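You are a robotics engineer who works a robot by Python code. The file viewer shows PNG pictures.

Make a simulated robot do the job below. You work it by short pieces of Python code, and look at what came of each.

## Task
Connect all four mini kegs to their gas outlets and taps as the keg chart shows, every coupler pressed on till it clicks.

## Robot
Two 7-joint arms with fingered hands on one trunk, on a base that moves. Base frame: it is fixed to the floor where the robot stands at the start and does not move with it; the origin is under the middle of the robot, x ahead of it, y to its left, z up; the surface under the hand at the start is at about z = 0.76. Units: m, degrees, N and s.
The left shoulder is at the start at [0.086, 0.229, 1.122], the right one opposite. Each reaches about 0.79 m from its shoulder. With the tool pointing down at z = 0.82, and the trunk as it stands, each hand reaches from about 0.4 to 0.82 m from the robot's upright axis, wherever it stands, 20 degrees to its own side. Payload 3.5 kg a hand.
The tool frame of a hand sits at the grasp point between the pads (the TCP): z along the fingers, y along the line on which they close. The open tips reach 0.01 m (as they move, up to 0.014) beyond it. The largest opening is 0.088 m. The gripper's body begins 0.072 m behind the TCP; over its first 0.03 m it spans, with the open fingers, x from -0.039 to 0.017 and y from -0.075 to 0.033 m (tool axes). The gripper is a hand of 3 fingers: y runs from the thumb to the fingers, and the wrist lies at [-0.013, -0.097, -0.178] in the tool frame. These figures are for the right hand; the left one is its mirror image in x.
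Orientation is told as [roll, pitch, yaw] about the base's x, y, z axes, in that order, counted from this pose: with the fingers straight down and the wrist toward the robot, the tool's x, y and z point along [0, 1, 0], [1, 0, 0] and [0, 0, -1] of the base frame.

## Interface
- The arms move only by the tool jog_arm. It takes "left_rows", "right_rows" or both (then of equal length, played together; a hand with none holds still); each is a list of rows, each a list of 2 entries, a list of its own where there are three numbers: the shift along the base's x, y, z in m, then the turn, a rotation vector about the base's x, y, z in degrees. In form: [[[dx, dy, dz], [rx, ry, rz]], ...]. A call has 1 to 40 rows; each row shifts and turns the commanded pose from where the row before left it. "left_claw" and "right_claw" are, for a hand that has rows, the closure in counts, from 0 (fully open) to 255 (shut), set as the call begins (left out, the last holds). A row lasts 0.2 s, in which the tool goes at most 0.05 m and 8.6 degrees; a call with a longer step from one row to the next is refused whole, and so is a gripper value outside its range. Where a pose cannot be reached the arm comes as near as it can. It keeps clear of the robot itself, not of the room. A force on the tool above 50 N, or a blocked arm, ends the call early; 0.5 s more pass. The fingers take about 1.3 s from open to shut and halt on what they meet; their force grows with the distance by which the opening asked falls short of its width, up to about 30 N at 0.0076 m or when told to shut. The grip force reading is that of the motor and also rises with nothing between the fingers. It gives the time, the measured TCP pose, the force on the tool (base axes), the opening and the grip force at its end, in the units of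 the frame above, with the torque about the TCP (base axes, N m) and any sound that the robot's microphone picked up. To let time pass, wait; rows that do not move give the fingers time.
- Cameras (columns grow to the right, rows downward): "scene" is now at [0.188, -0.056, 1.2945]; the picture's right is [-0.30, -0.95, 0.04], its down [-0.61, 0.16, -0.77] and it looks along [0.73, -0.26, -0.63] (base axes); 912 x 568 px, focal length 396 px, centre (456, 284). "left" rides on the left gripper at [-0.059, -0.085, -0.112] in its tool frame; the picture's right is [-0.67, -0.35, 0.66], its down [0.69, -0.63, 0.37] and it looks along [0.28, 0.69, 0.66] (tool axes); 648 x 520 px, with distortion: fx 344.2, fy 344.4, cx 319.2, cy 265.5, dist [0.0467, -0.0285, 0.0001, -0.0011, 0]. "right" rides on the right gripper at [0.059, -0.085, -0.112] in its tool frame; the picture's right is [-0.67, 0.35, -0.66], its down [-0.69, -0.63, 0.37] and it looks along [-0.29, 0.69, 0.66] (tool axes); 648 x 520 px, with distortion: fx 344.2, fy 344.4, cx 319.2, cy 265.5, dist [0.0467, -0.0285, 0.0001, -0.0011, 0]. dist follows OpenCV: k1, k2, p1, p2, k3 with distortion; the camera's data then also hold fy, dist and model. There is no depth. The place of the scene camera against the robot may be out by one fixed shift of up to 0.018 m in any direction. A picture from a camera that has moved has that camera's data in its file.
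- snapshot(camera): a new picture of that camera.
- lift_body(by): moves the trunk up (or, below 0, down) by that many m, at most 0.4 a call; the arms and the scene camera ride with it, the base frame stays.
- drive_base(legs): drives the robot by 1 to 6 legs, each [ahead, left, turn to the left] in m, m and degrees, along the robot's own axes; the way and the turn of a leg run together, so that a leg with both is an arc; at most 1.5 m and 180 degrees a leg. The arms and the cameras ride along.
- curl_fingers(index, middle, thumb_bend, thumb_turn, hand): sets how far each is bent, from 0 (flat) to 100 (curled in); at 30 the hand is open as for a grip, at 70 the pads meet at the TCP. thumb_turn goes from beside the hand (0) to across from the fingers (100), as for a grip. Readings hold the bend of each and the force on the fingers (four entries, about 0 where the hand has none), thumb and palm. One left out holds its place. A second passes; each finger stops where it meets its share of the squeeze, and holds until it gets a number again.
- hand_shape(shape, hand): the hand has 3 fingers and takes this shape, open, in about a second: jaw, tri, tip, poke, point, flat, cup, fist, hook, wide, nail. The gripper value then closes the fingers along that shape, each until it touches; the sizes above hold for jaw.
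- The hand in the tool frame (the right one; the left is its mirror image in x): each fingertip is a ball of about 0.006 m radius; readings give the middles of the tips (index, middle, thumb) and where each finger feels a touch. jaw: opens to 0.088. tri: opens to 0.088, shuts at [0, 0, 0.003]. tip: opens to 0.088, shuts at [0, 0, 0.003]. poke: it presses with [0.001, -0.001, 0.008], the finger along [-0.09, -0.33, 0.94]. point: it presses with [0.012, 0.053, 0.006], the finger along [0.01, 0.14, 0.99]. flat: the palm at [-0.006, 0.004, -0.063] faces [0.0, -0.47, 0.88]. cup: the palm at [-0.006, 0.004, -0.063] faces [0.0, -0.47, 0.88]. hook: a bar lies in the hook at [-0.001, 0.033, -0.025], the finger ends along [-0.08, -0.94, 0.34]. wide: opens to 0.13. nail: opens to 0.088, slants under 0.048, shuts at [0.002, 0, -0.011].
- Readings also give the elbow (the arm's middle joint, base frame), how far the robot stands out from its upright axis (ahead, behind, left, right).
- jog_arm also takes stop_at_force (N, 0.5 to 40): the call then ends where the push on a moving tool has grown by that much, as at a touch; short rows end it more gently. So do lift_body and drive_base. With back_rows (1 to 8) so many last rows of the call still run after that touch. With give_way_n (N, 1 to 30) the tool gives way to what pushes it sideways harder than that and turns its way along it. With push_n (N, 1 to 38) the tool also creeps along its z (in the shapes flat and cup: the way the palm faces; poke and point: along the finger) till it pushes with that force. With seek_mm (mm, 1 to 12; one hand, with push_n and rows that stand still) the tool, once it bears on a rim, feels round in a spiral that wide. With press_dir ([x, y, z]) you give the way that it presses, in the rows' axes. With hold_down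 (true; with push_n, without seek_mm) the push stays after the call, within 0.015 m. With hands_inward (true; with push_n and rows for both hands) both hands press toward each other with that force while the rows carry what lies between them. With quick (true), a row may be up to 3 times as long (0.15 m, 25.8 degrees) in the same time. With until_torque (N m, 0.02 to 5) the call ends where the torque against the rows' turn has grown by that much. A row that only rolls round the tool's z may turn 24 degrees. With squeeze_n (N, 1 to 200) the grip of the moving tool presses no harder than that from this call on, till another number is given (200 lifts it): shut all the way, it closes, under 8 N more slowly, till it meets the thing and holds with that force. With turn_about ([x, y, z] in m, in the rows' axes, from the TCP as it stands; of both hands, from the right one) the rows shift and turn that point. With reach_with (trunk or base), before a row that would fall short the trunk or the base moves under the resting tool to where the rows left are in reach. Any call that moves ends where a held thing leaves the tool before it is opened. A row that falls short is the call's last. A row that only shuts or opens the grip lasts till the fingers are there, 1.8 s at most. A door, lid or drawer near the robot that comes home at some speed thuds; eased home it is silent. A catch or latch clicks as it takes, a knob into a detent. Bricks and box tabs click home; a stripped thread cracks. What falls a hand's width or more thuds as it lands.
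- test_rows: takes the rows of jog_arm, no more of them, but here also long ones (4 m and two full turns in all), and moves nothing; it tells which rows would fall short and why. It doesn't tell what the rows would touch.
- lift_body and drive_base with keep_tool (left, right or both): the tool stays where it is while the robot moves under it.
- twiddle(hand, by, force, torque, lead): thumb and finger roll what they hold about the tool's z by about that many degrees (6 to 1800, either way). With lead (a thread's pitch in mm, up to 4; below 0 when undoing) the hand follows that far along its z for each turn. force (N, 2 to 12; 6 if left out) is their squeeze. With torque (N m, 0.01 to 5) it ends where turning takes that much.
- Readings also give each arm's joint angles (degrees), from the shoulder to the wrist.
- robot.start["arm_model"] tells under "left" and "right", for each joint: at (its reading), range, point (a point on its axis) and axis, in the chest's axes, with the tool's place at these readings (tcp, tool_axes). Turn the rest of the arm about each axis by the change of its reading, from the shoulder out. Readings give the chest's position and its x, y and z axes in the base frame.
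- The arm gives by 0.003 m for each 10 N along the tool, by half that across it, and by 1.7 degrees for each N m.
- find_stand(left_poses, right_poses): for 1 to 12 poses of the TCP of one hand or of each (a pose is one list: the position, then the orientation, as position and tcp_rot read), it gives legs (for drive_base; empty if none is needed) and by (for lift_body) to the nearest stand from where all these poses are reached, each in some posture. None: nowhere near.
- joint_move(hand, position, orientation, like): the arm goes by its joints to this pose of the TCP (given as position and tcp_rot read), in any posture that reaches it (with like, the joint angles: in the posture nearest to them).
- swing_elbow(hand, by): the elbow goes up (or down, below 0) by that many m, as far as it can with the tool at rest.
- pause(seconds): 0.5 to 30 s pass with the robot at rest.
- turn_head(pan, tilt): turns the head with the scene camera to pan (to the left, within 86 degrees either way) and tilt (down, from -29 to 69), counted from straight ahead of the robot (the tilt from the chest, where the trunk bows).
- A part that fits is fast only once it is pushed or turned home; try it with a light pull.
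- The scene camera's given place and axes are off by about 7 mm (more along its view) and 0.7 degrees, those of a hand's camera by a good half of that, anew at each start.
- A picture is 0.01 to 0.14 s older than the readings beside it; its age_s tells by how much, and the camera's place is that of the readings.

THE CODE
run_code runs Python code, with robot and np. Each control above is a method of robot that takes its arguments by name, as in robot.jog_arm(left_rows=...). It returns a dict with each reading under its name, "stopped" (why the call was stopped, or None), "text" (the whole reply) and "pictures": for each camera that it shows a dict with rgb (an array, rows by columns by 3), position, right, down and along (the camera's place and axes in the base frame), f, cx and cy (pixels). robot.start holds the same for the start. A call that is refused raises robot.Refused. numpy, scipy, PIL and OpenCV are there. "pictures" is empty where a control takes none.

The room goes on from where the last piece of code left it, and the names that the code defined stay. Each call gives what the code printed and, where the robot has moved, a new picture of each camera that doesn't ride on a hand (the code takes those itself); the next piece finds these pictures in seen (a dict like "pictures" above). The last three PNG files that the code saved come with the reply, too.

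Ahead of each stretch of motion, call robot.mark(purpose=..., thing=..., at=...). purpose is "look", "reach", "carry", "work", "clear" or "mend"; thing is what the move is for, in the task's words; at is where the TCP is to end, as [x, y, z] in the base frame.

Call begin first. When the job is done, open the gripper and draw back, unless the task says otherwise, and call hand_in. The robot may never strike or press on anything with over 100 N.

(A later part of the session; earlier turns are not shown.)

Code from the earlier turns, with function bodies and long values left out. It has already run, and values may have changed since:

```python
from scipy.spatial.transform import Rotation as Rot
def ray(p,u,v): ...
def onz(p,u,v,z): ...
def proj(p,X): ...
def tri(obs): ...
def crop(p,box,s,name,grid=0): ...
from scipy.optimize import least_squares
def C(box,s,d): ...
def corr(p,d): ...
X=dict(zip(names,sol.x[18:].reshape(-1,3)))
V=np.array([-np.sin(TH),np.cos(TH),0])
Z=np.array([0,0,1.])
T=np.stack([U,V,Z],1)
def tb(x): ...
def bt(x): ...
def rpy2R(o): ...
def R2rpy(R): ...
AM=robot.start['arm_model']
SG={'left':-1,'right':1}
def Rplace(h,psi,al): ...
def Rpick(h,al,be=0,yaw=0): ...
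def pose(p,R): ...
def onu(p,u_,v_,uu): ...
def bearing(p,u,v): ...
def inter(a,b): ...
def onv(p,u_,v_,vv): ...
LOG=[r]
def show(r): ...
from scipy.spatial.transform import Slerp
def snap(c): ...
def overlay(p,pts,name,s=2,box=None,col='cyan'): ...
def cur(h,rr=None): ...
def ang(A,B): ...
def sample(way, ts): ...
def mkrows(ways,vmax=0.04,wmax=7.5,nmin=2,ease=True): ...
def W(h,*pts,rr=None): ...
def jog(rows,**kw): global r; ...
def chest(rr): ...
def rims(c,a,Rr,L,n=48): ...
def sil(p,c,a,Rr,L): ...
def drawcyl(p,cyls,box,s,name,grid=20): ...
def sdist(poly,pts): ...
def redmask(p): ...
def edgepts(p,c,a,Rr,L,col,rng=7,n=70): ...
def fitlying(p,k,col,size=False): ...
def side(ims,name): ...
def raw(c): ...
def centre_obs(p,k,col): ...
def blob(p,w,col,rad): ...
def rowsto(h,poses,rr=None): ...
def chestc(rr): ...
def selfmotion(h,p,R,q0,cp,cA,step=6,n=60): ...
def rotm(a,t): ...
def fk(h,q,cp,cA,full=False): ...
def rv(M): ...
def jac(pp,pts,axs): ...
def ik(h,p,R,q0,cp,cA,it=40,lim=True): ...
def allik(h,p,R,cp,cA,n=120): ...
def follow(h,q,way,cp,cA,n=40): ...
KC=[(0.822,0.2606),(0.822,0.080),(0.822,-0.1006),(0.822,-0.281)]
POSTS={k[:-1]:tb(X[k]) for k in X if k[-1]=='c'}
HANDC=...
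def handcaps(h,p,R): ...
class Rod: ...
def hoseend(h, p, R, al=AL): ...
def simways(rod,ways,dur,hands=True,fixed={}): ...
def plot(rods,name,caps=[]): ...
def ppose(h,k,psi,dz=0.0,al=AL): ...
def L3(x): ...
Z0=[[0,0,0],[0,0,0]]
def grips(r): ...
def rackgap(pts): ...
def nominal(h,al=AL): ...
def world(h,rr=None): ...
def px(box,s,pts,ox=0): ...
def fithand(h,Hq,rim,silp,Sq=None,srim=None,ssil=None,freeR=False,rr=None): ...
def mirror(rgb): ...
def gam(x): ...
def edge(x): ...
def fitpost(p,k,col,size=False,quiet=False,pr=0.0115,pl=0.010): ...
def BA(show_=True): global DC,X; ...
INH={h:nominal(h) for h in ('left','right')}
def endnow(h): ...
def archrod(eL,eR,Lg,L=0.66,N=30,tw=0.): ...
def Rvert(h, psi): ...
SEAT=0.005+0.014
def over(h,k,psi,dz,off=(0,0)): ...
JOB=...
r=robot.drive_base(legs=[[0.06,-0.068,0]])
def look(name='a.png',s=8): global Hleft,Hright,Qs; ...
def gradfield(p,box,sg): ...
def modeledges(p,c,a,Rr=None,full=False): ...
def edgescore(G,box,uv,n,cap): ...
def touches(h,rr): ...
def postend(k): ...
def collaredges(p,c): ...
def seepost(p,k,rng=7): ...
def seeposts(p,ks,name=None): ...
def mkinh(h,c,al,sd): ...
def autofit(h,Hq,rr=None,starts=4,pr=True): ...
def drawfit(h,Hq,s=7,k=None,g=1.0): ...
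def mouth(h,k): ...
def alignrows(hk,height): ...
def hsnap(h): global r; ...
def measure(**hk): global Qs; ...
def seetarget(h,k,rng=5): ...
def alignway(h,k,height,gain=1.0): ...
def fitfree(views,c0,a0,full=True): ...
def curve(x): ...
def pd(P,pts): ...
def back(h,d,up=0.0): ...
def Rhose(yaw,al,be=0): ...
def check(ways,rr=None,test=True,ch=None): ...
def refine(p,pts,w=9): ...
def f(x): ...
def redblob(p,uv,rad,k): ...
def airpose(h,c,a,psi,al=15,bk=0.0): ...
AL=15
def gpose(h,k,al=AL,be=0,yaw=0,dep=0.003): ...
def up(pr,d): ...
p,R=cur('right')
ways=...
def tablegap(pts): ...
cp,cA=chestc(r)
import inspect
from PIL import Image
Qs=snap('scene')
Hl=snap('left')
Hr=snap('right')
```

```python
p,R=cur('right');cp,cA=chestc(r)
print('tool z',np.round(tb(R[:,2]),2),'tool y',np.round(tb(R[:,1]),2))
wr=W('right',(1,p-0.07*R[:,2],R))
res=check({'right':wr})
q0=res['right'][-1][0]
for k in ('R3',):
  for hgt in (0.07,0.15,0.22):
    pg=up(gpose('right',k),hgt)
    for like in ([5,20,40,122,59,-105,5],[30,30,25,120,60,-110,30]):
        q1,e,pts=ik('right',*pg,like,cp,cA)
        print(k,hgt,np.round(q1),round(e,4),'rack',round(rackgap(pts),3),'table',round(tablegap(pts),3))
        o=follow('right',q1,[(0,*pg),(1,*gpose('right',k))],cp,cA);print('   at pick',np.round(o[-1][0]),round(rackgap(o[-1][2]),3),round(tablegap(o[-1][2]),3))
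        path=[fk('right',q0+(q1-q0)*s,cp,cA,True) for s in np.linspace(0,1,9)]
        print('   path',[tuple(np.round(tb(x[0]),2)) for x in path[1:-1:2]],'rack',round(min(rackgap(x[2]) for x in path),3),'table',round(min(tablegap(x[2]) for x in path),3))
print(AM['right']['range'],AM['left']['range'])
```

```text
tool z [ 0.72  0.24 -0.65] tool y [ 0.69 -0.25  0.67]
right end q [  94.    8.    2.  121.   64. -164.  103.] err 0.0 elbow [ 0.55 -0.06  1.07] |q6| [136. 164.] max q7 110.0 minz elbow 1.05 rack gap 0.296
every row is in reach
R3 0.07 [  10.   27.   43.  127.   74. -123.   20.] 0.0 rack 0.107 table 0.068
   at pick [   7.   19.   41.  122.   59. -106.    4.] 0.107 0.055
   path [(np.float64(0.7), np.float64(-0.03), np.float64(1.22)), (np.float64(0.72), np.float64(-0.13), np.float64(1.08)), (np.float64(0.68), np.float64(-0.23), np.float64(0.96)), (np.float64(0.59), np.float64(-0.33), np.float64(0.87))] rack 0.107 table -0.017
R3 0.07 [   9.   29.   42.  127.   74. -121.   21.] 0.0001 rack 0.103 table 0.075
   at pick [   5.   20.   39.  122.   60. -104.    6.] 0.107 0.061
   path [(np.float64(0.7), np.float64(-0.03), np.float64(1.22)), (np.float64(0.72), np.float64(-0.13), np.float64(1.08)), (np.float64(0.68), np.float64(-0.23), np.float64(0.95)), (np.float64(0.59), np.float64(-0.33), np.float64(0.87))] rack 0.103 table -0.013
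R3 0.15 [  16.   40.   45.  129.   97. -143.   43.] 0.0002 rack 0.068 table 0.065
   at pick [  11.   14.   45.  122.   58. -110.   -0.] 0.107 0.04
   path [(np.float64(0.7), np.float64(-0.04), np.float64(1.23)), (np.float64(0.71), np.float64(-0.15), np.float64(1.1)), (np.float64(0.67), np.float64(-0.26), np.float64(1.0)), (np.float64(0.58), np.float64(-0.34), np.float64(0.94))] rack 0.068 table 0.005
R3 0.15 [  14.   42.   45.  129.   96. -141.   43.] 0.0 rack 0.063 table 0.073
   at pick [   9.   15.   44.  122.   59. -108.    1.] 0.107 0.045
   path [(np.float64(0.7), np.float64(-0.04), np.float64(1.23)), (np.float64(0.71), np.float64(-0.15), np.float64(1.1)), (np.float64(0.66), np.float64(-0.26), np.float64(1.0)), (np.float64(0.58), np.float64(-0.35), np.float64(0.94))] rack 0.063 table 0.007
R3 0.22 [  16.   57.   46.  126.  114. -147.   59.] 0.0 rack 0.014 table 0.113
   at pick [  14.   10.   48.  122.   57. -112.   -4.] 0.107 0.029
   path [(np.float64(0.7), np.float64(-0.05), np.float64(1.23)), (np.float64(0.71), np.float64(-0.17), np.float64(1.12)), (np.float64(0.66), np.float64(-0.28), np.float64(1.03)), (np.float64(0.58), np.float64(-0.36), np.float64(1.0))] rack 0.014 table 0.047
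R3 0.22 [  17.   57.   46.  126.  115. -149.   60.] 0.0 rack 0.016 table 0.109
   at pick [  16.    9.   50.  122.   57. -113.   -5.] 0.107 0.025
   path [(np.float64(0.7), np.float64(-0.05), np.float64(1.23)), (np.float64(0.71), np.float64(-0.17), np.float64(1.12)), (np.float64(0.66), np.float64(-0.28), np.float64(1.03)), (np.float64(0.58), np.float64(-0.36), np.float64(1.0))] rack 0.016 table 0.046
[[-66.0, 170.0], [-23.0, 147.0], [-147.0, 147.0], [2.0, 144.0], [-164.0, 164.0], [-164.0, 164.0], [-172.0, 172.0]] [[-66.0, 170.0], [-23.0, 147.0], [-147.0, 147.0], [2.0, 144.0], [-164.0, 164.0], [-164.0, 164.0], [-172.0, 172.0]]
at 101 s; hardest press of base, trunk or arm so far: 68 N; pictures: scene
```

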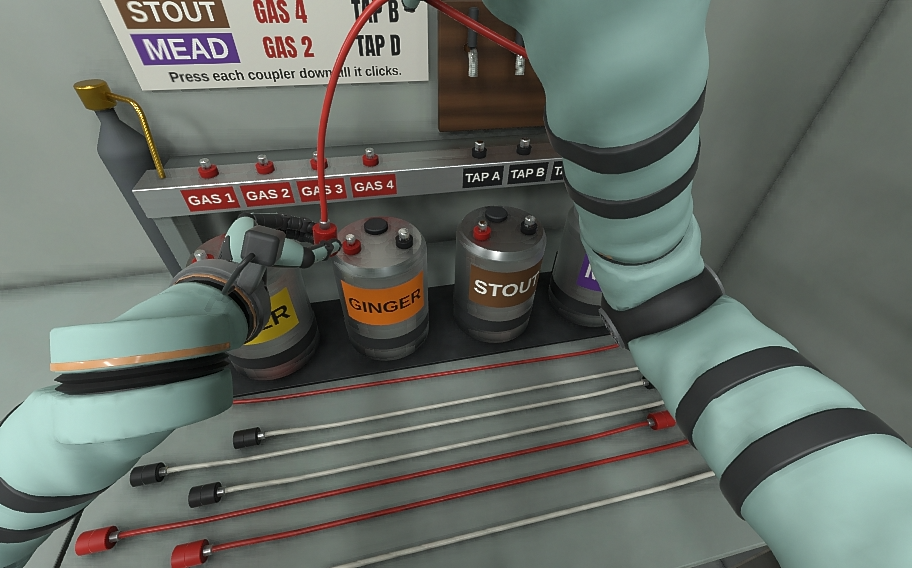

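```python
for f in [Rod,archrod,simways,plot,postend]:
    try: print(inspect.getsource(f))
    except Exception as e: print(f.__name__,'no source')
print(list(X.keys()))
print([ (np.round(tb(x['left_position']),3),np.round(x['left_joint angles']),np.round(tb(x['right_position']),3),np.round(x['right_joint angles'])) for x in LOG[:8]])
```

```text
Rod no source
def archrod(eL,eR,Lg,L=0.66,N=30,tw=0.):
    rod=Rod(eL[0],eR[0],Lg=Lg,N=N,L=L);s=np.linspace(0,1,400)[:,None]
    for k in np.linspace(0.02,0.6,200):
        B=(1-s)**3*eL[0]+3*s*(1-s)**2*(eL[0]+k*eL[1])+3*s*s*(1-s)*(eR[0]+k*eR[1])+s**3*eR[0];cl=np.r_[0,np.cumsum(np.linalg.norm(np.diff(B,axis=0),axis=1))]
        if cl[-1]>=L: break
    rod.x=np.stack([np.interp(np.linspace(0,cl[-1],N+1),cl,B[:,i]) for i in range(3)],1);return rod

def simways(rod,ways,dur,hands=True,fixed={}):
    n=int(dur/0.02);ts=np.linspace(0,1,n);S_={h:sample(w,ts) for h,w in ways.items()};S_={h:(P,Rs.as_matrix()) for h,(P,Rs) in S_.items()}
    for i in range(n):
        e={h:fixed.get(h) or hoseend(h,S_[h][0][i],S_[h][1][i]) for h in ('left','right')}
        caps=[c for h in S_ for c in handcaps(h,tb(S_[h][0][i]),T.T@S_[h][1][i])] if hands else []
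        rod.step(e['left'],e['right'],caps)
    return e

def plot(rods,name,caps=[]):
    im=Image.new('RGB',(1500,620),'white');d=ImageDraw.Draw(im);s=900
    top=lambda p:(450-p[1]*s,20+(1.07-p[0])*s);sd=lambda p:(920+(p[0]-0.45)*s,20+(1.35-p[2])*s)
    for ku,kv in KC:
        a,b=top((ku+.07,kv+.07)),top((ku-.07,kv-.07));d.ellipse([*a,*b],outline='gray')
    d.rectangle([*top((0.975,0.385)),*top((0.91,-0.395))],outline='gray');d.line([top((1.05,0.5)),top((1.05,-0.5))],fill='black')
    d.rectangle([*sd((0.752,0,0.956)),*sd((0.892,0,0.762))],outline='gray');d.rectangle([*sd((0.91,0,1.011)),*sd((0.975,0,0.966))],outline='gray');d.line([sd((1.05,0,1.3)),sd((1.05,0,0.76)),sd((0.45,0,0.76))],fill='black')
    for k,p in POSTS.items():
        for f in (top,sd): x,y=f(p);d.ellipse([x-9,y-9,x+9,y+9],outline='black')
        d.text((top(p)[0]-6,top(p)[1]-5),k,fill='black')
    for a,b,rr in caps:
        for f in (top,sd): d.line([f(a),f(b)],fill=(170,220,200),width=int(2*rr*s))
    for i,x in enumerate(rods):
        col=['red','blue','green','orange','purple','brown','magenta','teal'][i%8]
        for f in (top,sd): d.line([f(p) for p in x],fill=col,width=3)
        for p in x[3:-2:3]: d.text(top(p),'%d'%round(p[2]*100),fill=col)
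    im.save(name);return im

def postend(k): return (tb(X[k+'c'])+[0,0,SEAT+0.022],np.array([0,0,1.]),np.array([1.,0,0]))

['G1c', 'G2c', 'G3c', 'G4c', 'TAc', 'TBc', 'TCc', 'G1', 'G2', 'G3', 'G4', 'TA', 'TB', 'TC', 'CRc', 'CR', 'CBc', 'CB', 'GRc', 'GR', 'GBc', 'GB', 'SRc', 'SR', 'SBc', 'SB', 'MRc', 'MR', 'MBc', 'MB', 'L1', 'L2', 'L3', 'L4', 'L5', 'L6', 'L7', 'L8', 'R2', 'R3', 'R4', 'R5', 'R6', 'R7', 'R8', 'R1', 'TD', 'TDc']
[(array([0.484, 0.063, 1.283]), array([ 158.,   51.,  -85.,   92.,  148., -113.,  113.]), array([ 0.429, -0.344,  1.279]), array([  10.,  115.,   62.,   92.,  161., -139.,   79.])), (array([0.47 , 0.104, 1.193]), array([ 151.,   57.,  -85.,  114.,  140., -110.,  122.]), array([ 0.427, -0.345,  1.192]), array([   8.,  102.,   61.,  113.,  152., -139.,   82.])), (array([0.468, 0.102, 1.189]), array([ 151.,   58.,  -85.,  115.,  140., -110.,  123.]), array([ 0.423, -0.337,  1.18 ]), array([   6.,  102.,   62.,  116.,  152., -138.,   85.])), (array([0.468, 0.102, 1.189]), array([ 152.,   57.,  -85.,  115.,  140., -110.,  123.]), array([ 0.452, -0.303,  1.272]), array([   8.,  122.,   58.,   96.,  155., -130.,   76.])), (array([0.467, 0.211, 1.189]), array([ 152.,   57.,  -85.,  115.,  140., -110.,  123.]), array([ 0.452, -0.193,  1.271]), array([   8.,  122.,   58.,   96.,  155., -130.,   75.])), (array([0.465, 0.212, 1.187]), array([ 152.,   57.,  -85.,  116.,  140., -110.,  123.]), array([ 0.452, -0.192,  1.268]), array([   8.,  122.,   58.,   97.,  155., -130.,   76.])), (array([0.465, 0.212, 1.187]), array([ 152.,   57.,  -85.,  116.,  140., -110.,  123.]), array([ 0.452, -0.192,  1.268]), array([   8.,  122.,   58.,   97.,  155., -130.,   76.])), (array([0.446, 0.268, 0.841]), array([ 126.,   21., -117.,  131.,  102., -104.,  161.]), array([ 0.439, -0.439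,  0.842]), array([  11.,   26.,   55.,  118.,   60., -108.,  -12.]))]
at 101 s; hardest press of base, trunk or arm so far: 68 N; pictures: none, as the robot has not moved
```

```python
print(KC,POSTS.keys())
import time
t0=time.time();o=follow('right',r['right_joint angles'],wr,cp,cA,n=40);print(time.time()-t0)
```

```text
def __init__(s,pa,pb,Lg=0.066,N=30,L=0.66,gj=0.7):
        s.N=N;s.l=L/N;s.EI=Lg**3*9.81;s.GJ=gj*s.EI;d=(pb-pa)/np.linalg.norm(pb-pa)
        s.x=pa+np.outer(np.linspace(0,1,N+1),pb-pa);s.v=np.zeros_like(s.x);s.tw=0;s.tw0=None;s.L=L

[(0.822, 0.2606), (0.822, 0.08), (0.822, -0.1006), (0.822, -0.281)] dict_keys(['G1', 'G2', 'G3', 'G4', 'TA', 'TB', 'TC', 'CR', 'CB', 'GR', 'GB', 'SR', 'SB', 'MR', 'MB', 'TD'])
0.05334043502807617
at 101 s; hardest press of base, trunk or arm so far: 68 N; pictures: none, as the robot has not moved
```

```python
print(HANDC)
HOSES={}
def spheres(h,p,R,pts):
    P=pts@T;S=[(P[3],.10),(P[4],.075),((P[4]+P[5])/2,.065),(P[5],.06),(P[6],.05)]
    for a,b,rr in handcaps(h,tb(p),T.T@R):
        S+= [(a,rr),(b,rr),((a+b)/2,rr)]
    return np.array([s[0] for s in S]),np.array([s[1] for s in S])
def gaps(h,p,R,pts,hoses=None):
    C,rad=spheres(h,p,R,pts);g={}
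    g['table']=tablegap(pts);g['handtable']=(C[5:,2]-0.762-rad[5:]).min()
    g['rack']=rackgap(pts) if h=='right' else 1.
    kk=[]
    for ku,kv in KC:
        q=np.stack([np.hypot(C[:,0]-ku,C[:,1]-kv)-0.07,C[:,2]-0.96],1).clip(0);kk.append((np.linalg.norm(q,axis=1)-rad).min())
    g['keg']=min(kk)
    q=C-np.clip(C,[0.911,-0.395,0.76],[1.06,0.385,1.011]);g['mani']=(np.linalg.norm(q,axis=1)-rad).min()
    hs=HOSES if hoses is None else hoses
    g['hose']=min([(np.linalg.norm(C[:,None]-x[None],axis=2)-rad[:,None]).min()-0.004 for x in hs.values()]+[1.])
    return g
def pathgaps(h,q,way,cp,cA,n=30,hoses=None):
    P,Rs=sample(way,np.linspace(0,1,n));out=[];Q=[];E=[]
    for a_,b_ in zip(P,Rs.as_matrix()):
        q,e,pts=ik(h,a_,b_,q,cp,cA,it=6);out.append(gaps(h,a_,b_,pts,hoses));Q.append(q);E.append(e)
    return {k:np.array([o[k] for o in out]) for k in out[0]},np.array(Q),np.array(E),P,Rs
def report(h,q,way,cp,cA,n=40,hoses=None):
    g,Q,E,P,Rs=pathgaps(h,q,way,cp,cA,n,hoses);lo,hi=np.array(AM[h]['range']).T
    print(h,'end q',np.round(Q[-1]),'err %.3f'%E.max(),'limit margin',np.round(np.minimum(Q-lo,hi-Q).min(0)),{k:'%.3f@%.2f'%(v.min(),v.argmin()/(n-1)) for k,v in g.items()});return Q[-1]
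def slerpR(Ra,Rb,t): return Slerp([0,1],Rot.from_matrix([Ra,Rb]))(t).as_matrix()
cp,cA=chestc(r);p,R=cur('right');q0=np.array(r['right_joint angles'])
pg=up(gpose('right','R3'),0.07);pk=gpose('right','R3')
p1=p+T@np.array([-0.055,-0.03,0.01]);R1=slerpR(R,Rplace('right',35,15),0.4)
def mkway(x):
    w=[(0,p,R),(0.12,p1,R1)]
    for i,t in enumerate((0.4,0.7)):
        s=(t-0.12)/0.88;w.append((t,p1+(pg[0]-p1)*s+T@x[6*i:6*i+3]*0.1,Rot.from_rotvec(T@x[6*i+3:6*i+6]*0.5).as_matrix()@slerpR(R1,pg[1],s)))
    return w+[(1,*pg)]
def cost(x):
    w=mkway(x);g,Q,E,P,Rs=pathgaps('right',q0,w,cp,cA,24);lo,hi=np.array(AM['right']['range']).T
    g2,Q2,E2,_,_=pathgaps('right',Q[-1],[(0,*pg),(1,*pk)],cp,cA,4)
    res=[np.clip(0.05-g['table'],0,None)*30,np.clip(0.05-g2['table'],0,None)*30,np.clip(0.08-g['rack'],0,None)*30,np.clip(0.05-g['keg'],0,None)*30,E*100,np.clip(10-np.minimum(Q-lo,hi-Q),0,None).ravel()*0.03,(Q2[-1]-[5,20,40,122,59,-105,5])*0.02,x*0.15]
    return np.concatenate(res)
t0=time.time();s=least_squares(cost,np.zeros(12),diff_step=None,jac=lambda x:(lambda f0:np.array([(cost(x+0.03*e)-f0)/0.03 for e in np.eye(len(x))]).T)(cost(x)),max_nfev=25);print(time.time()-t0,s.cost,np.round(s.x,2))
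wr=mkway(s.x);qe=report('right',q0,wr,cp,cA);report('right',qe,[(0,*pg),(1,*pk)],cp,cA)
for w in wr: print(w[0],np.round(tb(w[1]),3),'z',np.round(tb(w[2][:,2]),2),'y',np.round(tb(w[2][:,1]),2))
```

```text
[((0.005, 0.018, 0.003), (0.012, 0.036, -0.03), 0.008), ((-0.009, 0.018, 0.003), (-0.014, 0.036, -0.03), 0.008), ((0.012, 0.036, -0.03), (0.008, 0.02, -0.07), 0.01), ((-0.014, 0.036, -0.03), (-0.014, 0.02, -0.07), 0.01), ((0, -0.018, 0.002), (0, -0.036, -0.025), 0.009), ((0, -0.036, -0.025), (0, -0.035, -0.08), 0.016), ((-0.008, 0.0, -0.08), (-0.013, -0.05, -0.12), 0.026), ((-0.013, -0.06, -0.13), (-0.013, -0.097, -0.178), 0.042)]
20.66279935836792 3.249478504884834 [ 0.31 -0.76  0.4  -0.37 -0.63  0.8   0.52  0.2  -1.07 -0.3  -0.36  0.79]
right end q [  75.   -1.   98.  129.   25. -132.  -53.] err 0.000 limit margin [ 34.   7.  28.   7. 103.   0.  51.] {'table': '0.076@1.00', 'handtable': '0.070@1.00', 'rack': '0.107@1.00', 'keg': '0.092@0.64', 'mani': '0.242@0.59', 'hose': '1.000@0.00'}
right end q [  66.   -6.  100.  123.   28. -119.  -57.] err 0.000 limit margin [ 95.  17.  47.  15. 136.  32. 115.] {'table': '0.029@1.00', 'handtable': '0.000@1.00', 'rack': '0.107@1.00', 'keg': '0.145@0.00', 'mani': '0.303@0.00', 'hose': '1.000@0.00'}
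0 [0.714 0.031 1.249] z [ 0.72  0.24 -0.65] y [ 0.69 -0.25  0.67]
0.12 [6.590e-01 1.000e-03 1.259e+00] z [ 0.73  0.41 -0.54] y [ 0.67 -0.57  0.48]
0.4 [ 0.652 -0.196  1.167] z [ 0.63  0.37 -0.68] y [0.71 0.07 0.7 ]
0.7 [ 0.632 -0.229  0.878] z [ 0.42  0.03 -0.91] y [0.87 0.27 0.41]
1 [ 0.539 -0.379  0.844] z [-0.   -0.26 -0.97] y [1. 0. 0.]
at 101 s; hardest press of base, trunk or arm so far: 68 N; pictures: none, as the robot has not moved
```

```python
def manifold(h,p,R,q,cp,cA,step=6,n=40):
    out=[];q,e,pts=ik(h,p,R,q,cp,cA)
    for sg in (-1,1):
        qq=q.copy();prev=None;L=[]
        for i in range(n):
            pp,RR,pts,axs=fk(h,qq,cp,cA,True);nv=np.linalg.svd(jac(pp,pts,axs))[2][-1]
            nv=nv*(sg*np.sign(nv[np.abs(nv).argmax()]) if prev is None else np.sign(nv@prev));prev=nv
            q2,e,pts=ik(h,p,R,qq+step*nv,cp,cA)
            if e>1e-3 or np.linalg.norm(q2-qq)<1: break
            qq=q2;L.append((qq,pts))
        out+= L[::-1] if sg<0 else L
    return out
for k in ('R3','R7'):
    print(k);pk=gpose('right',k)
    for qq,pts in manifold('right',*pk,[5,20,40,122,59,-105,5],cp,cA,step=8,n=30)[::3]:
        print(np.round(qq),np.round(tb(pts[3]),2),'wrist',np.round(tb(pts[5]),2),'rack %.3f table %.3f'%(rackgap(pts),tablegap(pts)))
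print(np.round(tb(fk('right',q0,cp,cA,True)[2]),3))
```

```text
R3
[ 112.   29.  147.  122.  -13.  -81. -132.] [ 0.55 -0.17  1.15] wrist [ 0.44 -0.35  0.95] rack 0.107 table 0.122
[ 105.   19.  140.  122.   -6.  -91. -117.] [ 0.56 -0.13  1.1 ] wrist [ 0.44 -0.35  0.95] rack 0.107 table 0.122
[  97.   10.  132.  122.    2. -100. -102.] [ 0.55 -0.1   1.04] wrist [ 0.44 -0.35  0.95] rack 0.107 table 0.122
[  88.    3.  122.  123.   10. -108.  -87.] [ 0.53 -0.08  0.99] wrist [ 0.44 -0.35  0.95] rack 0.107 table 0.122
[  77.   -2.  112.  123.   19. -114.  -72.] [ 0.51 -0.07  0.94] wrist [ 0.44 -0.35  0.95] rack 0.107 table 0.078
[  66.   -6.  101.  123.   28. -119.  -58.] [ 0.47 -0.07  0.89] wrist [ 0.44 -0.35  0.95] rack 0.107 table 0.031
[  54.   -7.   88.  123.   37. -122.  -44.] [ 0.43 -0.08  0.85] wrist [ 0.44 -0.35  0.95] rack 0.107 table -0.010
[  41.   -5.   76.  123.   44. -122.  -31.] [ 0.38 -0.1   0.82] wrist [ 0.44 -0.35  0.95] rack 0.107 table -0.038
[  28.    0.   63.  123.   51. -120.  -18.] [ 0.33 -0.13  0.8 ] wrist [ 0.44 -0.35  0.95] rack 0.107 table -0.013
[  16.    8.   50.  122.   56. -114.   -6.] [ 0.27 -0.18  0.79] wrist [ 0.44 -0.35  0.95] rack 0.107 table 0.022
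[   2.   24.   37.  122.   60. -101.    8.] [ 0.21 -0.26  0.81] wrist [ 0.44 -0.35  0.95] rack 0.107 table 0.072
[ -6.  38.  28. 121.  61. -89.  18.] [ 0.17 -0.31  0.86] wrist [ 0.44 -0.35  0.95] rack 0.078 table 0.096
[-13.  53.  22. 121.  60. -76.  28.] [ 0.16 -0.36  0.92] wrist [ 0.44 -0.35  0.95] rack 0.028 table 0.118
[-20.  68.  16. 120.  56. -63.  39.] [ 0.16 -0.4   0.99] wrist [ 0.44 -0.35  0.95] rack -0.007 table 0.122
[-26.  82.  12. 120.  50. -52.  51.] [ 0.18 -0.42  1.05] wrist [ 0.44 -0.35  0.95] rack -0.026 table 0.122
[-32.  94.   9. 120.  42. -43.  66.] [ 0.22 -0.42  1.11] wrist [ 0.44 -0.35  0.95] rack -0.029 table 0.122
[-41. 104.  13. 119.  32. -37.  80.] [ 0.25 -0.42  1.15] wrist [ 0.44 -0.35  0.95] rack -0.023 table 0.122
[-58. 108.  26. 118.  27. -36.  87.] [ 0.26 -0.41  1.16] wrist [ 0.44 -0.35  0.95] rack -0.018 table 0.122
R7
[  95.   94. -124.   95.   44.  -23.   71.] [ 0.36 -0.39  1.15] wrist [ 0.57 -0.38  0.95] rack 0.000 table 0.122
[  82.   95. -108.   95.   50.  -27.   63.] [ 0.35 -0.4   1.14] wrist [ 0.57 -0.38  0.95] rack -0.007 table 0.122
[ 68.  96. -90.  96.  54. -30.  57.] [ 0.34 -0.41  1.12] wrist [ 0.57 -0.38  0.95] rack -0.012 table 0.122
[ 53.  95. -72.  95.  58. -33.  52.] [ 0.33 -0.41  1.11] wrist [ 0.57 -0.38  0.95] rack -0.016 table 0.122
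[ 39.  93. -54.  95.  61. -37.  47.] [ 0.32 -0.41  1.09] wrist [ 0.57 -0.38  0.95] rack -0.020 table 0.122
[ 27.  89. -36.  94.  63. -43.  42.] [ 0.31 -0.41  1.06] wrist [ 0.57 -0.38  0.95] rack -0.022 table 0.122
[ 17.  81. -19.  94.  64. -52.  35.] [ 0.29 -0.41  1.02] wrist [ 0.57 -0.38  0.95] rack -0.019 table 0.122
[ 14.  69.  -4.  94.  64. -63.  28.] [ 0.28 -0.4   0.97] wrist [ 0.57 -0.38  0.95] rack -0.004 table 0.121
[ 14.  56.   9.  94.  61. -75.  20.] [ 0.28 -0.37  0.91] wrist [ 0.57 -0.38  0.95] rack 0.027 table 0.080
[ 19.  42.  21.  94.  57. -86.  11.] [ 0.3  -0.32  0.87] wrist [ 0.57 -0.38  0.95] rack 0.072 table 0.042
[ 28.  25.  38.  94.  48. -97.  -3.] [ 0.34 -0.25  0.83] wrist [ 0.57 -0.38  0.95] rack 0.131 table -0.004
[  37.   16.   50.   95.   40. -102.  -15.] [ 0.38 -0.2   0.83] wrist [ 0.57 -0.38  0.95] rack 0.163 table -0.028
[  46.    9.   63.   95.   30. -103.  -28.] [ 0.42 -0.16  0.84] wrist [ 0.57 -0.38  0.95] rack 0.168 table -0.017
[  57.    5.   77.   96.   20. -101.  -41.] [ 0.46 -0.13  0.87] wrist [ 0.57 -0.38  0.95] rack 0.168 table 0.012
[ 68.   3.  90.  96.  11. -97. -54.] [ 0.49 -0.11  0.91] wrist [ 0.57 -0.38  0.95] rack 0.168 table 0.049
[ 78.   5. 103.  96.   1. -91. -68.] [ 0.52 -0.1   0.96] wrist [ 0.57 -0.38  0.95] rack 0.168 table 0.093
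[ 88.   8. 115.  95.  -8. -84. -81.] [ 0.54 -0.1   1.  ] wrist [ 0.57 -0.38  0.95] rack 0.168 table 0.122
[ 97.  14. 127.  95. -17. -76. -94.] [ 0.55 -0.12  1.05] wrist [ 0.57 -0.38  0.95] rack 0.168 table 0.122
[ 105.   22.  138.   95.  -25.  -66. -108.] [ 0.55 -0.14  1.1 ] wrist [ 0.57 -0.38  0.95] rack 0.168 table 0.122
[ 111.   30.  147.   94.  -31.  -57. -120.] [ 0.55 -0.17  1.14] wrist [ 0.57 -0.38  0.95] rack 0.168 table 0.122
Traceback (most recent call last):
  File "code91", line 17, in <module>
    print(np.round(tb(fk('right',q0,cp,cA,True)[2]),3))
                   ~~^^^^^^^^^^^^^^^^^^^^^^^^^^^^^^
  File "code6", line 5, in tb
    def tb(x): return T.T@np.array(x,float)
                      ~~~^~~~~~~~~~~~~~~~~~
ValueError: matmul: Input operand 1 has a mismatch in its core dimension 0, with gufunc signature (n?,k),(k,m?)->(n?,m?) (size 7 is different from 3)
at 101 s; hardest press of base, trunk or arm so far: 68 N; pictures: none, as the robot has not moved
```

```python
for d,fr in (((-0.05,-0.04,0.0),0.6),((-0.045,-0.06,-0.0),0.8),((-0.05,-0.05,0.0),1.0)):
    w=W('right',(1,p+T@np.array(d),slerpR(R,Rplace('right',35,15),fr)));qa=report('right',q0,w,cp,cA)
wr=W('right',(1,p+T@np.array((-0.05,-0.05,0.0)),slerpR(R,Rplace('right',35,15),0.8)));qa=report('right',q0,wr,cp,cA)
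def jpath(h,qa,qb,cp,cA,n=15,hoses=None):
    o=[fk(h,qa+(qb-qa)*s,cp,cA,True) for s in np.linspace(0,1,n)];g=[gaps(h,x[0],x[1],x[2],hoses) for x in o];return {k:min(a[k] for a in g) for k in g[0]},o
best=[]
for u_ in (0.52,0.56,0.6):
  for v_ in (-0.28,-0.33,-0.38):
    for z_ in (0.92,0.97,1.02):
      for fr in (0,0.25,0.5):
        Rm=slerpR(pg[1],Rplace('right',35,15),fr);pm=bt([u_,v_,z_])
        qg,_,_=ik('right',*pg,[5,33,38,127,74,-117,25],cp,cA)
        qb=follow('right',qg,[(0,*pg),(1,pm,Rm)],cp,cA,n=12)[-1]
        if qb[1]>1e-3: continue
        g,o=jpath('right',qa,qb[0],cp,cA)
        best.append((min(g['table'],g['rack'],g['keg']),u_,v_,z_,fr,np.round(qb[0]),{k:round(v,3) for k,v in g.items()}))
best.sort(key=lambda b:-b[0])
for b in best[:8]: print(b)
```

```text
right end q [  84.    1.    6.  131.   53. -162.  128.] err 0.000 limit margin [ 83.  24. 134.  13. 107.   2.  44.] {'table': '0.145@1.00', 'handtable': '0.463@0.00', 'rack': '0.296@0.00', 'keg': '0.116@0.46', 'mani': '0.263@0.08', 'hose': '1.000@0.00'}
right end q [  84.   -1.   10.  131.   50. -161.  133.] err 0.000 limit margin [ 83.  22. 134.  13. 108.   3.  39.] {'table': '0.141@0.95', 'handtable': '0.463@0.00', 'rack': '0.296@0.00', 'keg': '0.115@0.44', 'mani': '0.263@0.03', 'hose': '1.000@0.00'}
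right end q [  84.   -6.   11.  132.   43. -161.  141.] err 0.000 limit margin [ 83.  17. 134.  12. 108.   3.  31.] {'table': '0.139@0.87', 'handtable': '0.463@0.00', 'rack': '0.296@0.00', 'keg': '0.116@0.33', 'mani': '0.263@0.05', 'hose': '1.000@0.00'}
right end q [  84.   -3.    9.  132.   49. -162.  134.] err 0.000 limit margin [ 83.  20. 134.  12. 108.   2.  38.] {'table': '0.142@0.95', 'handtable': '0.463@0.00', 'rack': '0.296@0.00', 'keg': '0.116@0.41', 'mani': '0.263@0.05', 'hose': '1.000@0.00'}
(np.float64(0.019740883659474226), 0.6, -0.28, 0.97, 0.25, array([  20.,   52.,   31.,  132.,   95., -127.,   76.]), {'table': np.float64(0.02), 'handtable': np.float64(0.194), 'rack': np.float64(0.036), 'keg': np.float64(0.091), 'mani': np.float64(0.204), 'hose': 1.0})
(np.float64(0.016825703731891184), 0.6, -0.28, 0.92, 0, array([  23.,   49.,   18.,  131.,   89., -138.,   64.]), {'table': np.float64(0.017), 'handtable': np.float64(0.146), 'rack': np.float64(0.05), 'keg': np.float64(0.08), 'mani': np.float64(0.199), 'hose': 1.0})
(np.float64(0.016792080218897526), 0.6, -0.38, 0.97, 0.25, array([  18.,   51.,   43.,  116.,   96., -121.,   54.]), {'table': np.float64(0.017), 'handtable': np.float64(0.193), 'rack': np.float64(0.033), 'keg': np.float64(0.06), 'mani': np.float64(0.181), 'hose': 1.0})
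(np.float64(0.016416183675585144), 0.6, -0.38, 1.02, 0.5, array([  18.,   51.,   52.,  116.,  101., -115.,   69.]), {'table': np.float64(0.016), 'handtable': np.float64(0.233), 'rack': np.float64(0.028), 'keg': np.float64(0.073), 'mani': np.float64(0.183), 'hose': 1.0})
(np.float64(0.016263276713311042), 0.6, -0.33, 0.97, 0.25, array([  19.,   51.,   38.,  125.,   96., -124.,   64.]), {'table': np.float64(0.016), 'handtable': np.float64(0.194), 'rack': np.float64(0.035), 'keg': np.float64(0.075), 'mani': np.float64(0.192), 'hose': 1.0})
(np.float64(0.015678376413722758), 0.6, -0.28, 1.02, 0.5, array([  19.,   50.,   41.,  133.,   97., -118.,   89.]), {'table': np.float64(0.016), 'handtable': np.float64(0.244), 'rack': np.float64(0.038), 'keg': np.float64(0.107), 'mani': np.float64(0.21), 'hose': 1.0})
(np.float64(0.015641260376372576), 0.6, -0.38, 0.97, 0, array([  21.,   58.,   33.,  117.,   96., -130.,   47.]), {'table': np.float64(0.034), 'handtable': np.float64(0.196), 'rack': np.float64(0.016), 'keg': np.float64(0.066), 'mani': np.float64(0.186), 'hose': 1.0})
(np.float64(0.014023356352801358), 0.6, -0.33, 1.02, 0.5, array([  18.,   50.,   47.,  125.,   99., -116.,   78.]), {'table': np.float64(0.014), 'handtable': np.float64(0.241), 'rack': np.float64(0.036), 'keg': np.float64(0.089), 'mani': np.float64(0.196), 'hose': 1.0})
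at 101 s; hardest press of base, trunk or arm so far: 68 N; pictures: none, as the robot has not moved
```

```python
print(r['text'][-900:])
print(robot.start['chest position'],robot.start['chest axes'],robot.start.get('trunk travel left (down, up)'))
seenc=set()
for x in LOG:
    key=(tuple(np.round(x['chest position'],2)))
    if key not in seenc:
        seenc.add(key);print(x['t'],x['chest position'],np.round(x['chest axes'],2).tolist(),x['robot x, y, heading'],x['trunk travel left (down, up)'])
print(np.round(fk('right',q0,cp,cA,True)[2]@T,3))
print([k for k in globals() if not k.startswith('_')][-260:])
```

```text
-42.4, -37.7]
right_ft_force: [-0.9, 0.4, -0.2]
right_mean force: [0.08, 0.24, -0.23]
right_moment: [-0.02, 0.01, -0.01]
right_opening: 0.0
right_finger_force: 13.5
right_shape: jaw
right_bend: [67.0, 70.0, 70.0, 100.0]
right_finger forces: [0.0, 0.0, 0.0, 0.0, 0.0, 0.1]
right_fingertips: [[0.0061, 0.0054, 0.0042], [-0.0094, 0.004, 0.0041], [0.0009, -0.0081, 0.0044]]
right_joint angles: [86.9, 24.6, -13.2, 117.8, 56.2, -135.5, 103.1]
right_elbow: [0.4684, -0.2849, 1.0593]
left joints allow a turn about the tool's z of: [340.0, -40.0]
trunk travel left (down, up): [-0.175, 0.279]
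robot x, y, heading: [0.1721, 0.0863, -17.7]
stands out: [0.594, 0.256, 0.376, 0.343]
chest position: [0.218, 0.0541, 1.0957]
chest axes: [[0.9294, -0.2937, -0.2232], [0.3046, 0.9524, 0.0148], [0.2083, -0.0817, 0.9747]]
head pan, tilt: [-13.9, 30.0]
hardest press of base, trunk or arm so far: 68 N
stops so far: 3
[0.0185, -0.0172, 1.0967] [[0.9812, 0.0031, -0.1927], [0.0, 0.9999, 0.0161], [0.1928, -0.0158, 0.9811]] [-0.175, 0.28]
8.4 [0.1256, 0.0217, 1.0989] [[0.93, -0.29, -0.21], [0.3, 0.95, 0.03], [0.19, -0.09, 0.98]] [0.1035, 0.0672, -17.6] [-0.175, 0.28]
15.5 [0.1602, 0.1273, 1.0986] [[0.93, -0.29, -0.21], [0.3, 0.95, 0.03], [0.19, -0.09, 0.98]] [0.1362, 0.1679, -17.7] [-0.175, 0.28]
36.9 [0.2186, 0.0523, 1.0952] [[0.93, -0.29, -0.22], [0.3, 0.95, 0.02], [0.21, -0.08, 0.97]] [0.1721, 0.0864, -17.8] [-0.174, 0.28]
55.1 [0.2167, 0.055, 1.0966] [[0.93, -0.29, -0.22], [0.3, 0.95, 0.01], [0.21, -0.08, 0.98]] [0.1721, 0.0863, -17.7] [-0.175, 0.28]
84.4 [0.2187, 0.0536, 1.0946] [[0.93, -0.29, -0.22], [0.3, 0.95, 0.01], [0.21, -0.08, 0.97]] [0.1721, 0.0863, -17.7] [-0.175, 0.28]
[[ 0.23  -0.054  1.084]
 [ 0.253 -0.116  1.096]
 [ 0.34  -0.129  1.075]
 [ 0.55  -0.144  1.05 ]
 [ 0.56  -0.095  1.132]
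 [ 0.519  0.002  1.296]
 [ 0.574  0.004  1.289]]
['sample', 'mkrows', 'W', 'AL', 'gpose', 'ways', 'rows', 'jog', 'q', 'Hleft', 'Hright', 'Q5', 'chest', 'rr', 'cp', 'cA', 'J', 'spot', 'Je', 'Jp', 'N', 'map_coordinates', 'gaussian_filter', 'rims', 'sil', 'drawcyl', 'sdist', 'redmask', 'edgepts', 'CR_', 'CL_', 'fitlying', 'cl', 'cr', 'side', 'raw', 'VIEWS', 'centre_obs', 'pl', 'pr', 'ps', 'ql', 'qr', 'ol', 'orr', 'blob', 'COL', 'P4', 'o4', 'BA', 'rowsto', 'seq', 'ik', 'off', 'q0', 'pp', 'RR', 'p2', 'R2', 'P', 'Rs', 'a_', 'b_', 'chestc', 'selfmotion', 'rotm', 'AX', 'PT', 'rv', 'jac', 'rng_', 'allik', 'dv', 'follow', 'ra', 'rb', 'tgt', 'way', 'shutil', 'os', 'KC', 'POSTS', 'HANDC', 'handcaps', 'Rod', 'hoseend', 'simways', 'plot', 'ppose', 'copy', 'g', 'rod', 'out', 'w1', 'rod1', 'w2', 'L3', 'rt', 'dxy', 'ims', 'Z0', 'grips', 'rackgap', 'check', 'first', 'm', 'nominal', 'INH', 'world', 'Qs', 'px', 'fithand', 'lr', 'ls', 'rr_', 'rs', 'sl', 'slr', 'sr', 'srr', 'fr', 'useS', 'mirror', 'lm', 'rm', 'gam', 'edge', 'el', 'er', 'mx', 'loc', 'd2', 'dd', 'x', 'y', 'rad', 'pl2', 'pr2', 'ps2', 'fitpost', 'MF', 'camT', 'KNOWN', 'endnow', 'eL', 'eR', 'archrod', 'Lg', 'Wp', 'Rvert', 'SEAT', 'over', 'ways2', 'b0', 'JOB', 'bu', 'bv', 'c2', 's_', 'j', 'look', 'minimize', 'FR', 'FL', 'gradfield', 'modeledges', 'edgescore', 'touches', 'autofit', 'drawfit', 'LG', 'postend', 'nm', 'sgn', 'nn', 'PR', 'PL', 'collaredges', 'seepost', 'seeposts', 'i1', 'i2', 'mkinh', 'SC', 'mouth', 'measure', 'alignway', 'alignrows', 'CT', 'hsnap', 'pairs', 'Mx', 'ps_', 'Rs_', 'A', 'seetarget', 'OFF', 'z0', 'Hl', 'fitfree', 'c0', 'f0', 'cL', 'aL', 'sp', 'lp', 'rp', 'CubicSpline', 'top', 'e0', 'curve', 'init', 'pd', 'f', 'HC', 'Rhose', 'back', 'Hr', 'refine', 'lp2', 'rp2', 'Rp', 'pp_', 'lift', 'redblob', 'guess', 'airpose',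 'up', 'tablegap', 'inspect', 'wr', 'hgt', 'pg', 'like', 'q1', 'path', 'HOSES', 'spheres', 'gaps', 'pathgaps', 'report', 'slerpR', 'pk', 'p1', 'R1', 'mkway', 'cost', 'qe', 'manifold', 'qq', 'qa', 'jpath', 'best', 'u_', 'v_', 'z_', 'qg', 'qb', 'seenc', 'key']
at 101 s; hardest press of base, trunk or arm so far: 68 N; pictures: none, as the robot has not moved
```

```python
def chestat(bu,bv,dz=0,yaw=0,rr=None):
    rr=rr or r;cp,cA=chestc(rr);b=np.r_[rr['robot x, y, heading'][:2],0];Ry=Rot.from_rotvec(Z*np.radians(yaw-17.7-rr['robot x, y, heading'][2])).as_matrix()
    return bt([bu,bv,0])+Ry@(cp-b)+dz*Z,Ry@cA
def ppost(h,k,psi,dz=0.0,al=15):
    R=Rplace(h,psi,al);c=np.array([-0.0025*SG[h],0,0.003]);return X[k+'c']+(SEAT+dz)*Z-R@c,R
def elbowneed(h,p,R,cp,cA):
    q,e,pts=ik(h,p,R,[50,30,20*SG[h],80,40,-100,90],cp,cA,it=80);return q[3] if e<1e-3 else -e*1000
for dz in (0,0.10):
  for bv in (0.2,0.135,0.07,0.0):
    c_,A_=chestat(0.14,bv,dz)
    print('dz',dz,'bv',bv,{j:[int(elbowneed(h,*ppost(h,k,psi),c_,A_)) for h,(k,psi) in zip(('left','right'),JOB[j])] for j in JOB})
    print('      picks',{n:[int(elbowneed(h,*gpose(h,h[0].upper()+str(n)),c_,A_)) for h in ('left','right')] for n in range(2,9)})
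```

```text
dz 0 bv 0.2 {'b': [70, 95], 'c': [112, 69], 'd': [42, 112], 'a': [72, 109], 'e': [104, 69], 'f': [-29, 71], 'g': [74, 29], 'h': [-182, 32]}
      picks {2: [144, 123], 3: [134, 110], 4: [135, 122], 5: [124, 100], 6: [122, 107], 7: [108, 81], 8: [101, 87]}
dz 0 bv 0.135 {'b': [74, 104], 'c': [113, 60], 'd': [58, 113], 'a': [72, 103], 'e': [110, 73], 'f': [45, 76], 'g': [88, 51], 'h': [-242, 53]}
      picks {2: [-104, 133], 3: [140, 121], 4: [135, 129], 5: [129, 111], 6: [123, 115], 7: [114, 94], 8: [103, 97]}
dz 0 bv 0.07 {'b': [75, 110], 'c': [112, 44], 'd': [68, 112], 'a': [68, 94], 'e': [114, 74], 'f': [68, 78], 'g': [99, 62], 'h': [-119, 65]}
      picks {2: [-77, 141], 3: [142, 130], 4: [131, 134], 5: [131, 120], 6: [121, 121], 7: [117, 103], 8: [103, 103]}
dz 0 bv 0.0 {'b': [73, 113], 'c': [107, -32], 'd': [74, 107], 'a': [61, 82], 'e': [115, 71], 'f': [85, 77], 'g': [107, 68], 'h': [31, 73]}
      picks {2: [143, -84], 3: [139, 137], 4: [124, 135], 5: [129, 127], 6: [116, 123], 7: [117, 111], 8: [100, 107]}
dz 0.1 bv 0.2 {'b': [63, 87], 'c': [103, 63], 'd': [28, 103], 'a': [66, 101], 'e': [95, 63], 'f': [-51, 65], 'g': [64, -5], 'h': [-219, -5]}
      picks {2: [129, 110], 3: [120, 97], 4: [121, 109], 5: [110, 88], 6: [108, 95], 7: [95, 67], 8: [88, 74]}
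dz 0.1 bv 0.135 {'b': [68, 96], 'c': [105, 52], 'd': [50, 105], 'a': [66, 95], 'e': [101, 67], 'f': [-14, 70], 'g': [79, 42], 'h': [-257, 46]}
      picks {2: [132, 119], 3: [125, 108], 4: [121, 116], 5: [115, 99], 6: [110, 103], 7: [101, 81], 8: [91, 84]}
dz 0.1 bv 0.07 {'b': [69, 101], 'c': [103, 34], 'd': [61, 103], 'a': [62, 86], 'e': [105, 68], 'f': [57, 72], 'g': [90, 55], 'h': [-80, 59]}
      picks {2: [131, 126], 3: [126, 117], 4: [118, 120], 5: [117, 107], 6: [108, 108], 7: [104, 91], 8: [90, 91]}
dz 0.1 bv 0.0 {'b': [67, 105], 'c': [99, -59], 'd': [68, 99], 'a': [54, 72], 'e': [106, 65], 'f': [75, 71], 'g': [99, 62], 'h': [-20, 67]}
      picks {2: [128, 131], 3: [125, 123], 4: [111, 121], 5: [115, 113], 6: [103, 110], 7: [105, 99], 8: [87, 94]}
at 101 s; hardest press of base, trunk or arm so far: 68 N; pictures: none, as the robot has not moved
```

```python
cp,cA=chestc(r);p,R=cur('right');q0=np.array(r['right_joint angles'])
Rw=slerpR(R,Rplace('right',25,25),0.8)
wr=W('right',(0.22,p+T@np.array([-0.03,-0.025,0.003]),slerpR(R,Rw,0.3)),(0.6,bt([0.665,-0.12,1.21]),slerpR(R,Rw,0.7)),(1,bt([0.65,-0.23,1.13]),Rw))
wl=W('left',(0.5,*over('left','G2',48,0.048,(-0.13,-0.03))),(0.85,*over('left','G2',45,0.036,(-0.02,0))),(1,*over('left','G2',45,0.022)))
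report('right',q0,wr,cp,cA);report('left',np.array(r['left_joint angles']),wl,cp,cA)
def hend(h,p,R):
    c,a=INH[h];return (tb(p+R@(c+a*0.022)),tb(R@a),tb(R[:,1]))
rod=archrod(hend('left',*cur('left')),postend('MR'),0.148)
for i in range(60): rod.step(hend('left',*cur('left')),postend('MR'),[])
x0=rod.x.copy();print('free hose nearest to pinch',np.round(x0[np.linalg.norm(x0-tb(p),axis=1).argmin()],3))
ts=np.linspace(0,1,120);PL_,RL_=sample(wl,ts);PR_,RR_=sample(wr,ts);dm=[]
for i in range(120):
    rod.step(hend('left',PL_[i],RL_[i].as_matrix()),postend('MR'),[])
    caps=handcaps('right',tb(PR_[i]),T.T@RR_[i].as_matrix());dm.append(min(np.linalg.norm(rod.x-c[0],axis=1).min()-c[2] for c in caps))
print(np.round(dm[::8],3))
rows=mkrows({'left':wl,'right':wr},vmax=0.03);print(len(rows['left_rows']));print(robot.test_rows(**rows)['text'][:200])
```

```text
right end q [  64.    9.   41.  141.   64. -154.  107.] err 0.000 limit margin [ 83.  28. 106.   3. 100.   0.  54.] {'table': '0.056@1.00', 'handtable': '0.354@1.00', 'rack': '0.228@1.00', 'keg': '0.117@0.18', 'mani': '0.262@0.08', 'hose': '1.000@0.00'}
left end q [ 72.  34. -31.  76.  22. -52. 135.] err 0.000 limit margin [ 98.  52. 114.  16. 129.  59.  22.] {'table': '0.063@0.00', 'handtable': '0.270@0.00', 'rack': '1.000@0.00', 'keg': '0.067@1.00', 'mani': '0.034@1.00', 'hose': '1.000@0.00'}
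free hose nearest to pinch [0.774 0.044 1.217]
[0.057 0.076 0.099 0.122 0.144 0.162 0.172 0.171 0.165 0.156 0.149 0.145
 0.144 0.145 0.147]
19
every row is in reach
left fingertips at the last pose, as now bent (base frame): [[0.978, -0.065, 1.063], [0.977, -0.062, 1.052], [0.951, -0.076, 1.058]]
right fingertips at the last pose, as now ben
at 101 s; hardest press of base, trunk or arm so far: 68 N; pictures: scene
```

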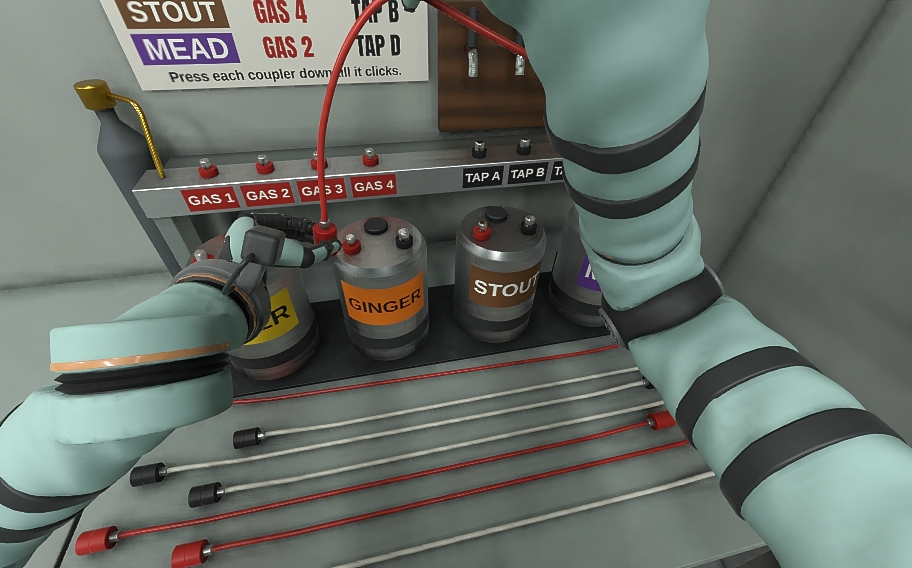

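```python
Rw=Rplace('right',30,15)
wr=W('right',(0.3,bt([0.70,-0.04,1.235]),slerpR(R,Rw,0.35)),(1,bt([0.68,-0.27,1.13]),Rw))
qe=report('right',q0,wr,cp,cA)
g,Q,E,_,_=pathgaps('right',q0,wr,cp,cA)
if np.abs(Q[:,5]).max()<160 and g['table'].min()>0.04:
    robot.mark(purpose='clear',thing='red gas line (hose in the right hand)',at=L3(cur('right')[0]))
    jog({'right_rows':[Z0]*3},right_claw=120)
    robot.mark(purpose='carry',thing='red coupler to GAS 2',at=L3(wl[-1][1]))
    jog(mkrows({'left':wl,'right':wr},vmax=0.03));show(r)
    measure(left='G2')
```

```text
right end q [  52.   21.   42.  132.   64. -124.  114.] err 0.000 limit margin [ 83.  44. 105.   9. 100.  20.  52.] {'table': '0.023@1.00', 'handtable': '0.347@1.00', 'rack': '0.188@1.00', 'keg': '0.120@0.18', 'mani': '0.239@1.00', 'hose': '1.000@0.00'}
at 101 s; hardest press of base, trunk or arm so far: 68 N; pictures: none, as the robot has not moved
```

```python
Rw=Rplace('right',30,20)
wr=W('right',(0.3,bt([0.70,-0.04,1.24]),slerpR(R,Rw,0.35)),(1,bt([0.69,-0.24,1.17]),Rw))
qe=report('right',q0,wr,cp,cA)
g,Q,E,_,_=pathgaps('right',q0,wr,cp,cA)
if np.abs(Q[:,5]).max()<160 and g['table'].min()>0.04:
    robot.mark(purpose='clear',thing='red gas line (hose in the right hand)',at=L3(cur('right')[0]))
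    jog({'right_rows':[Z0]*3},right_claw=120)
    robot.mark(purpose='carry',thing='red coupler to GAS 2',at=L3(wl[-1][1]))
    jog(mkrows({'left':wl,'right':wr},vmax=0.03));show(r)
    measure(left='G2')
```

```text
right end q [  66.   19.   38.  130.   66. -145.  122.] err 0.000 limit margin [ 83.  40. 109.  12.  98.  12.  49.] {'table': '0.078@1.00', 'handtable': '0.391@1.00', 'rack': '0.222@1.00', 'keg': '0.118@0.28', 'mani': '0.252@1.00', 'hose': '1.000@0.00'}
t 107.3 stopped None
left uvz [0.9383 0.2288 1.0599] rot [-74.1, -5.9, 25.8] F [ 0.4 -0.5 -0.1] open 0.0152 grip 24.0 elbow [0.503 0.461 0.998] q [72.7, 34.6, -32.5, 76.2, 22.0, -51.4, 136.6]
right uvz [ 0.691  -0.2387  1.1686] rot [70.2, -0.1, -77.5] F [ 0.1 -0.3 -0.2] open 0.0458 grip 0.1 elbow [ 0.478 -0.187  0.945] q [62.4, 23.9, 34.9, 129.9, 68.4, -142.6, 126.7]
   left joints allow a turn about the tool's z of: [90.0, -80.0]
   right joints allow a turn about the tool's z of: [10.0, -330.0]
   trunk travel left (down, up): [-0.175, 0.279]
   robot x, y, heading: [0.1721, 0.0863, -17.7]
   stands out: [0.824, 0.256, 0.39, 0.441]
   chest position: [0.2187, 0.054, 1.0971]
   hardest press of base, trunk or arm so far: 68 N
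   stops so far: 3
left settled - reading mm [-0.  -1.5  0.5] deg 0.05
left c [3.4 0.5 4.7] alpha 5.8 side 0.2 tilt uv deg [  2.9 -11.1] scale 1.000 scores [-139.6 -139.6 -139.6] touch [-0.8  1.4  0.3]
left G2 mouth - collar top, mm [-0.7  2.  21.4]
at 108 s; hardest press of base, trunk or arm so far: 68 N; pictures: scene, a.png
```

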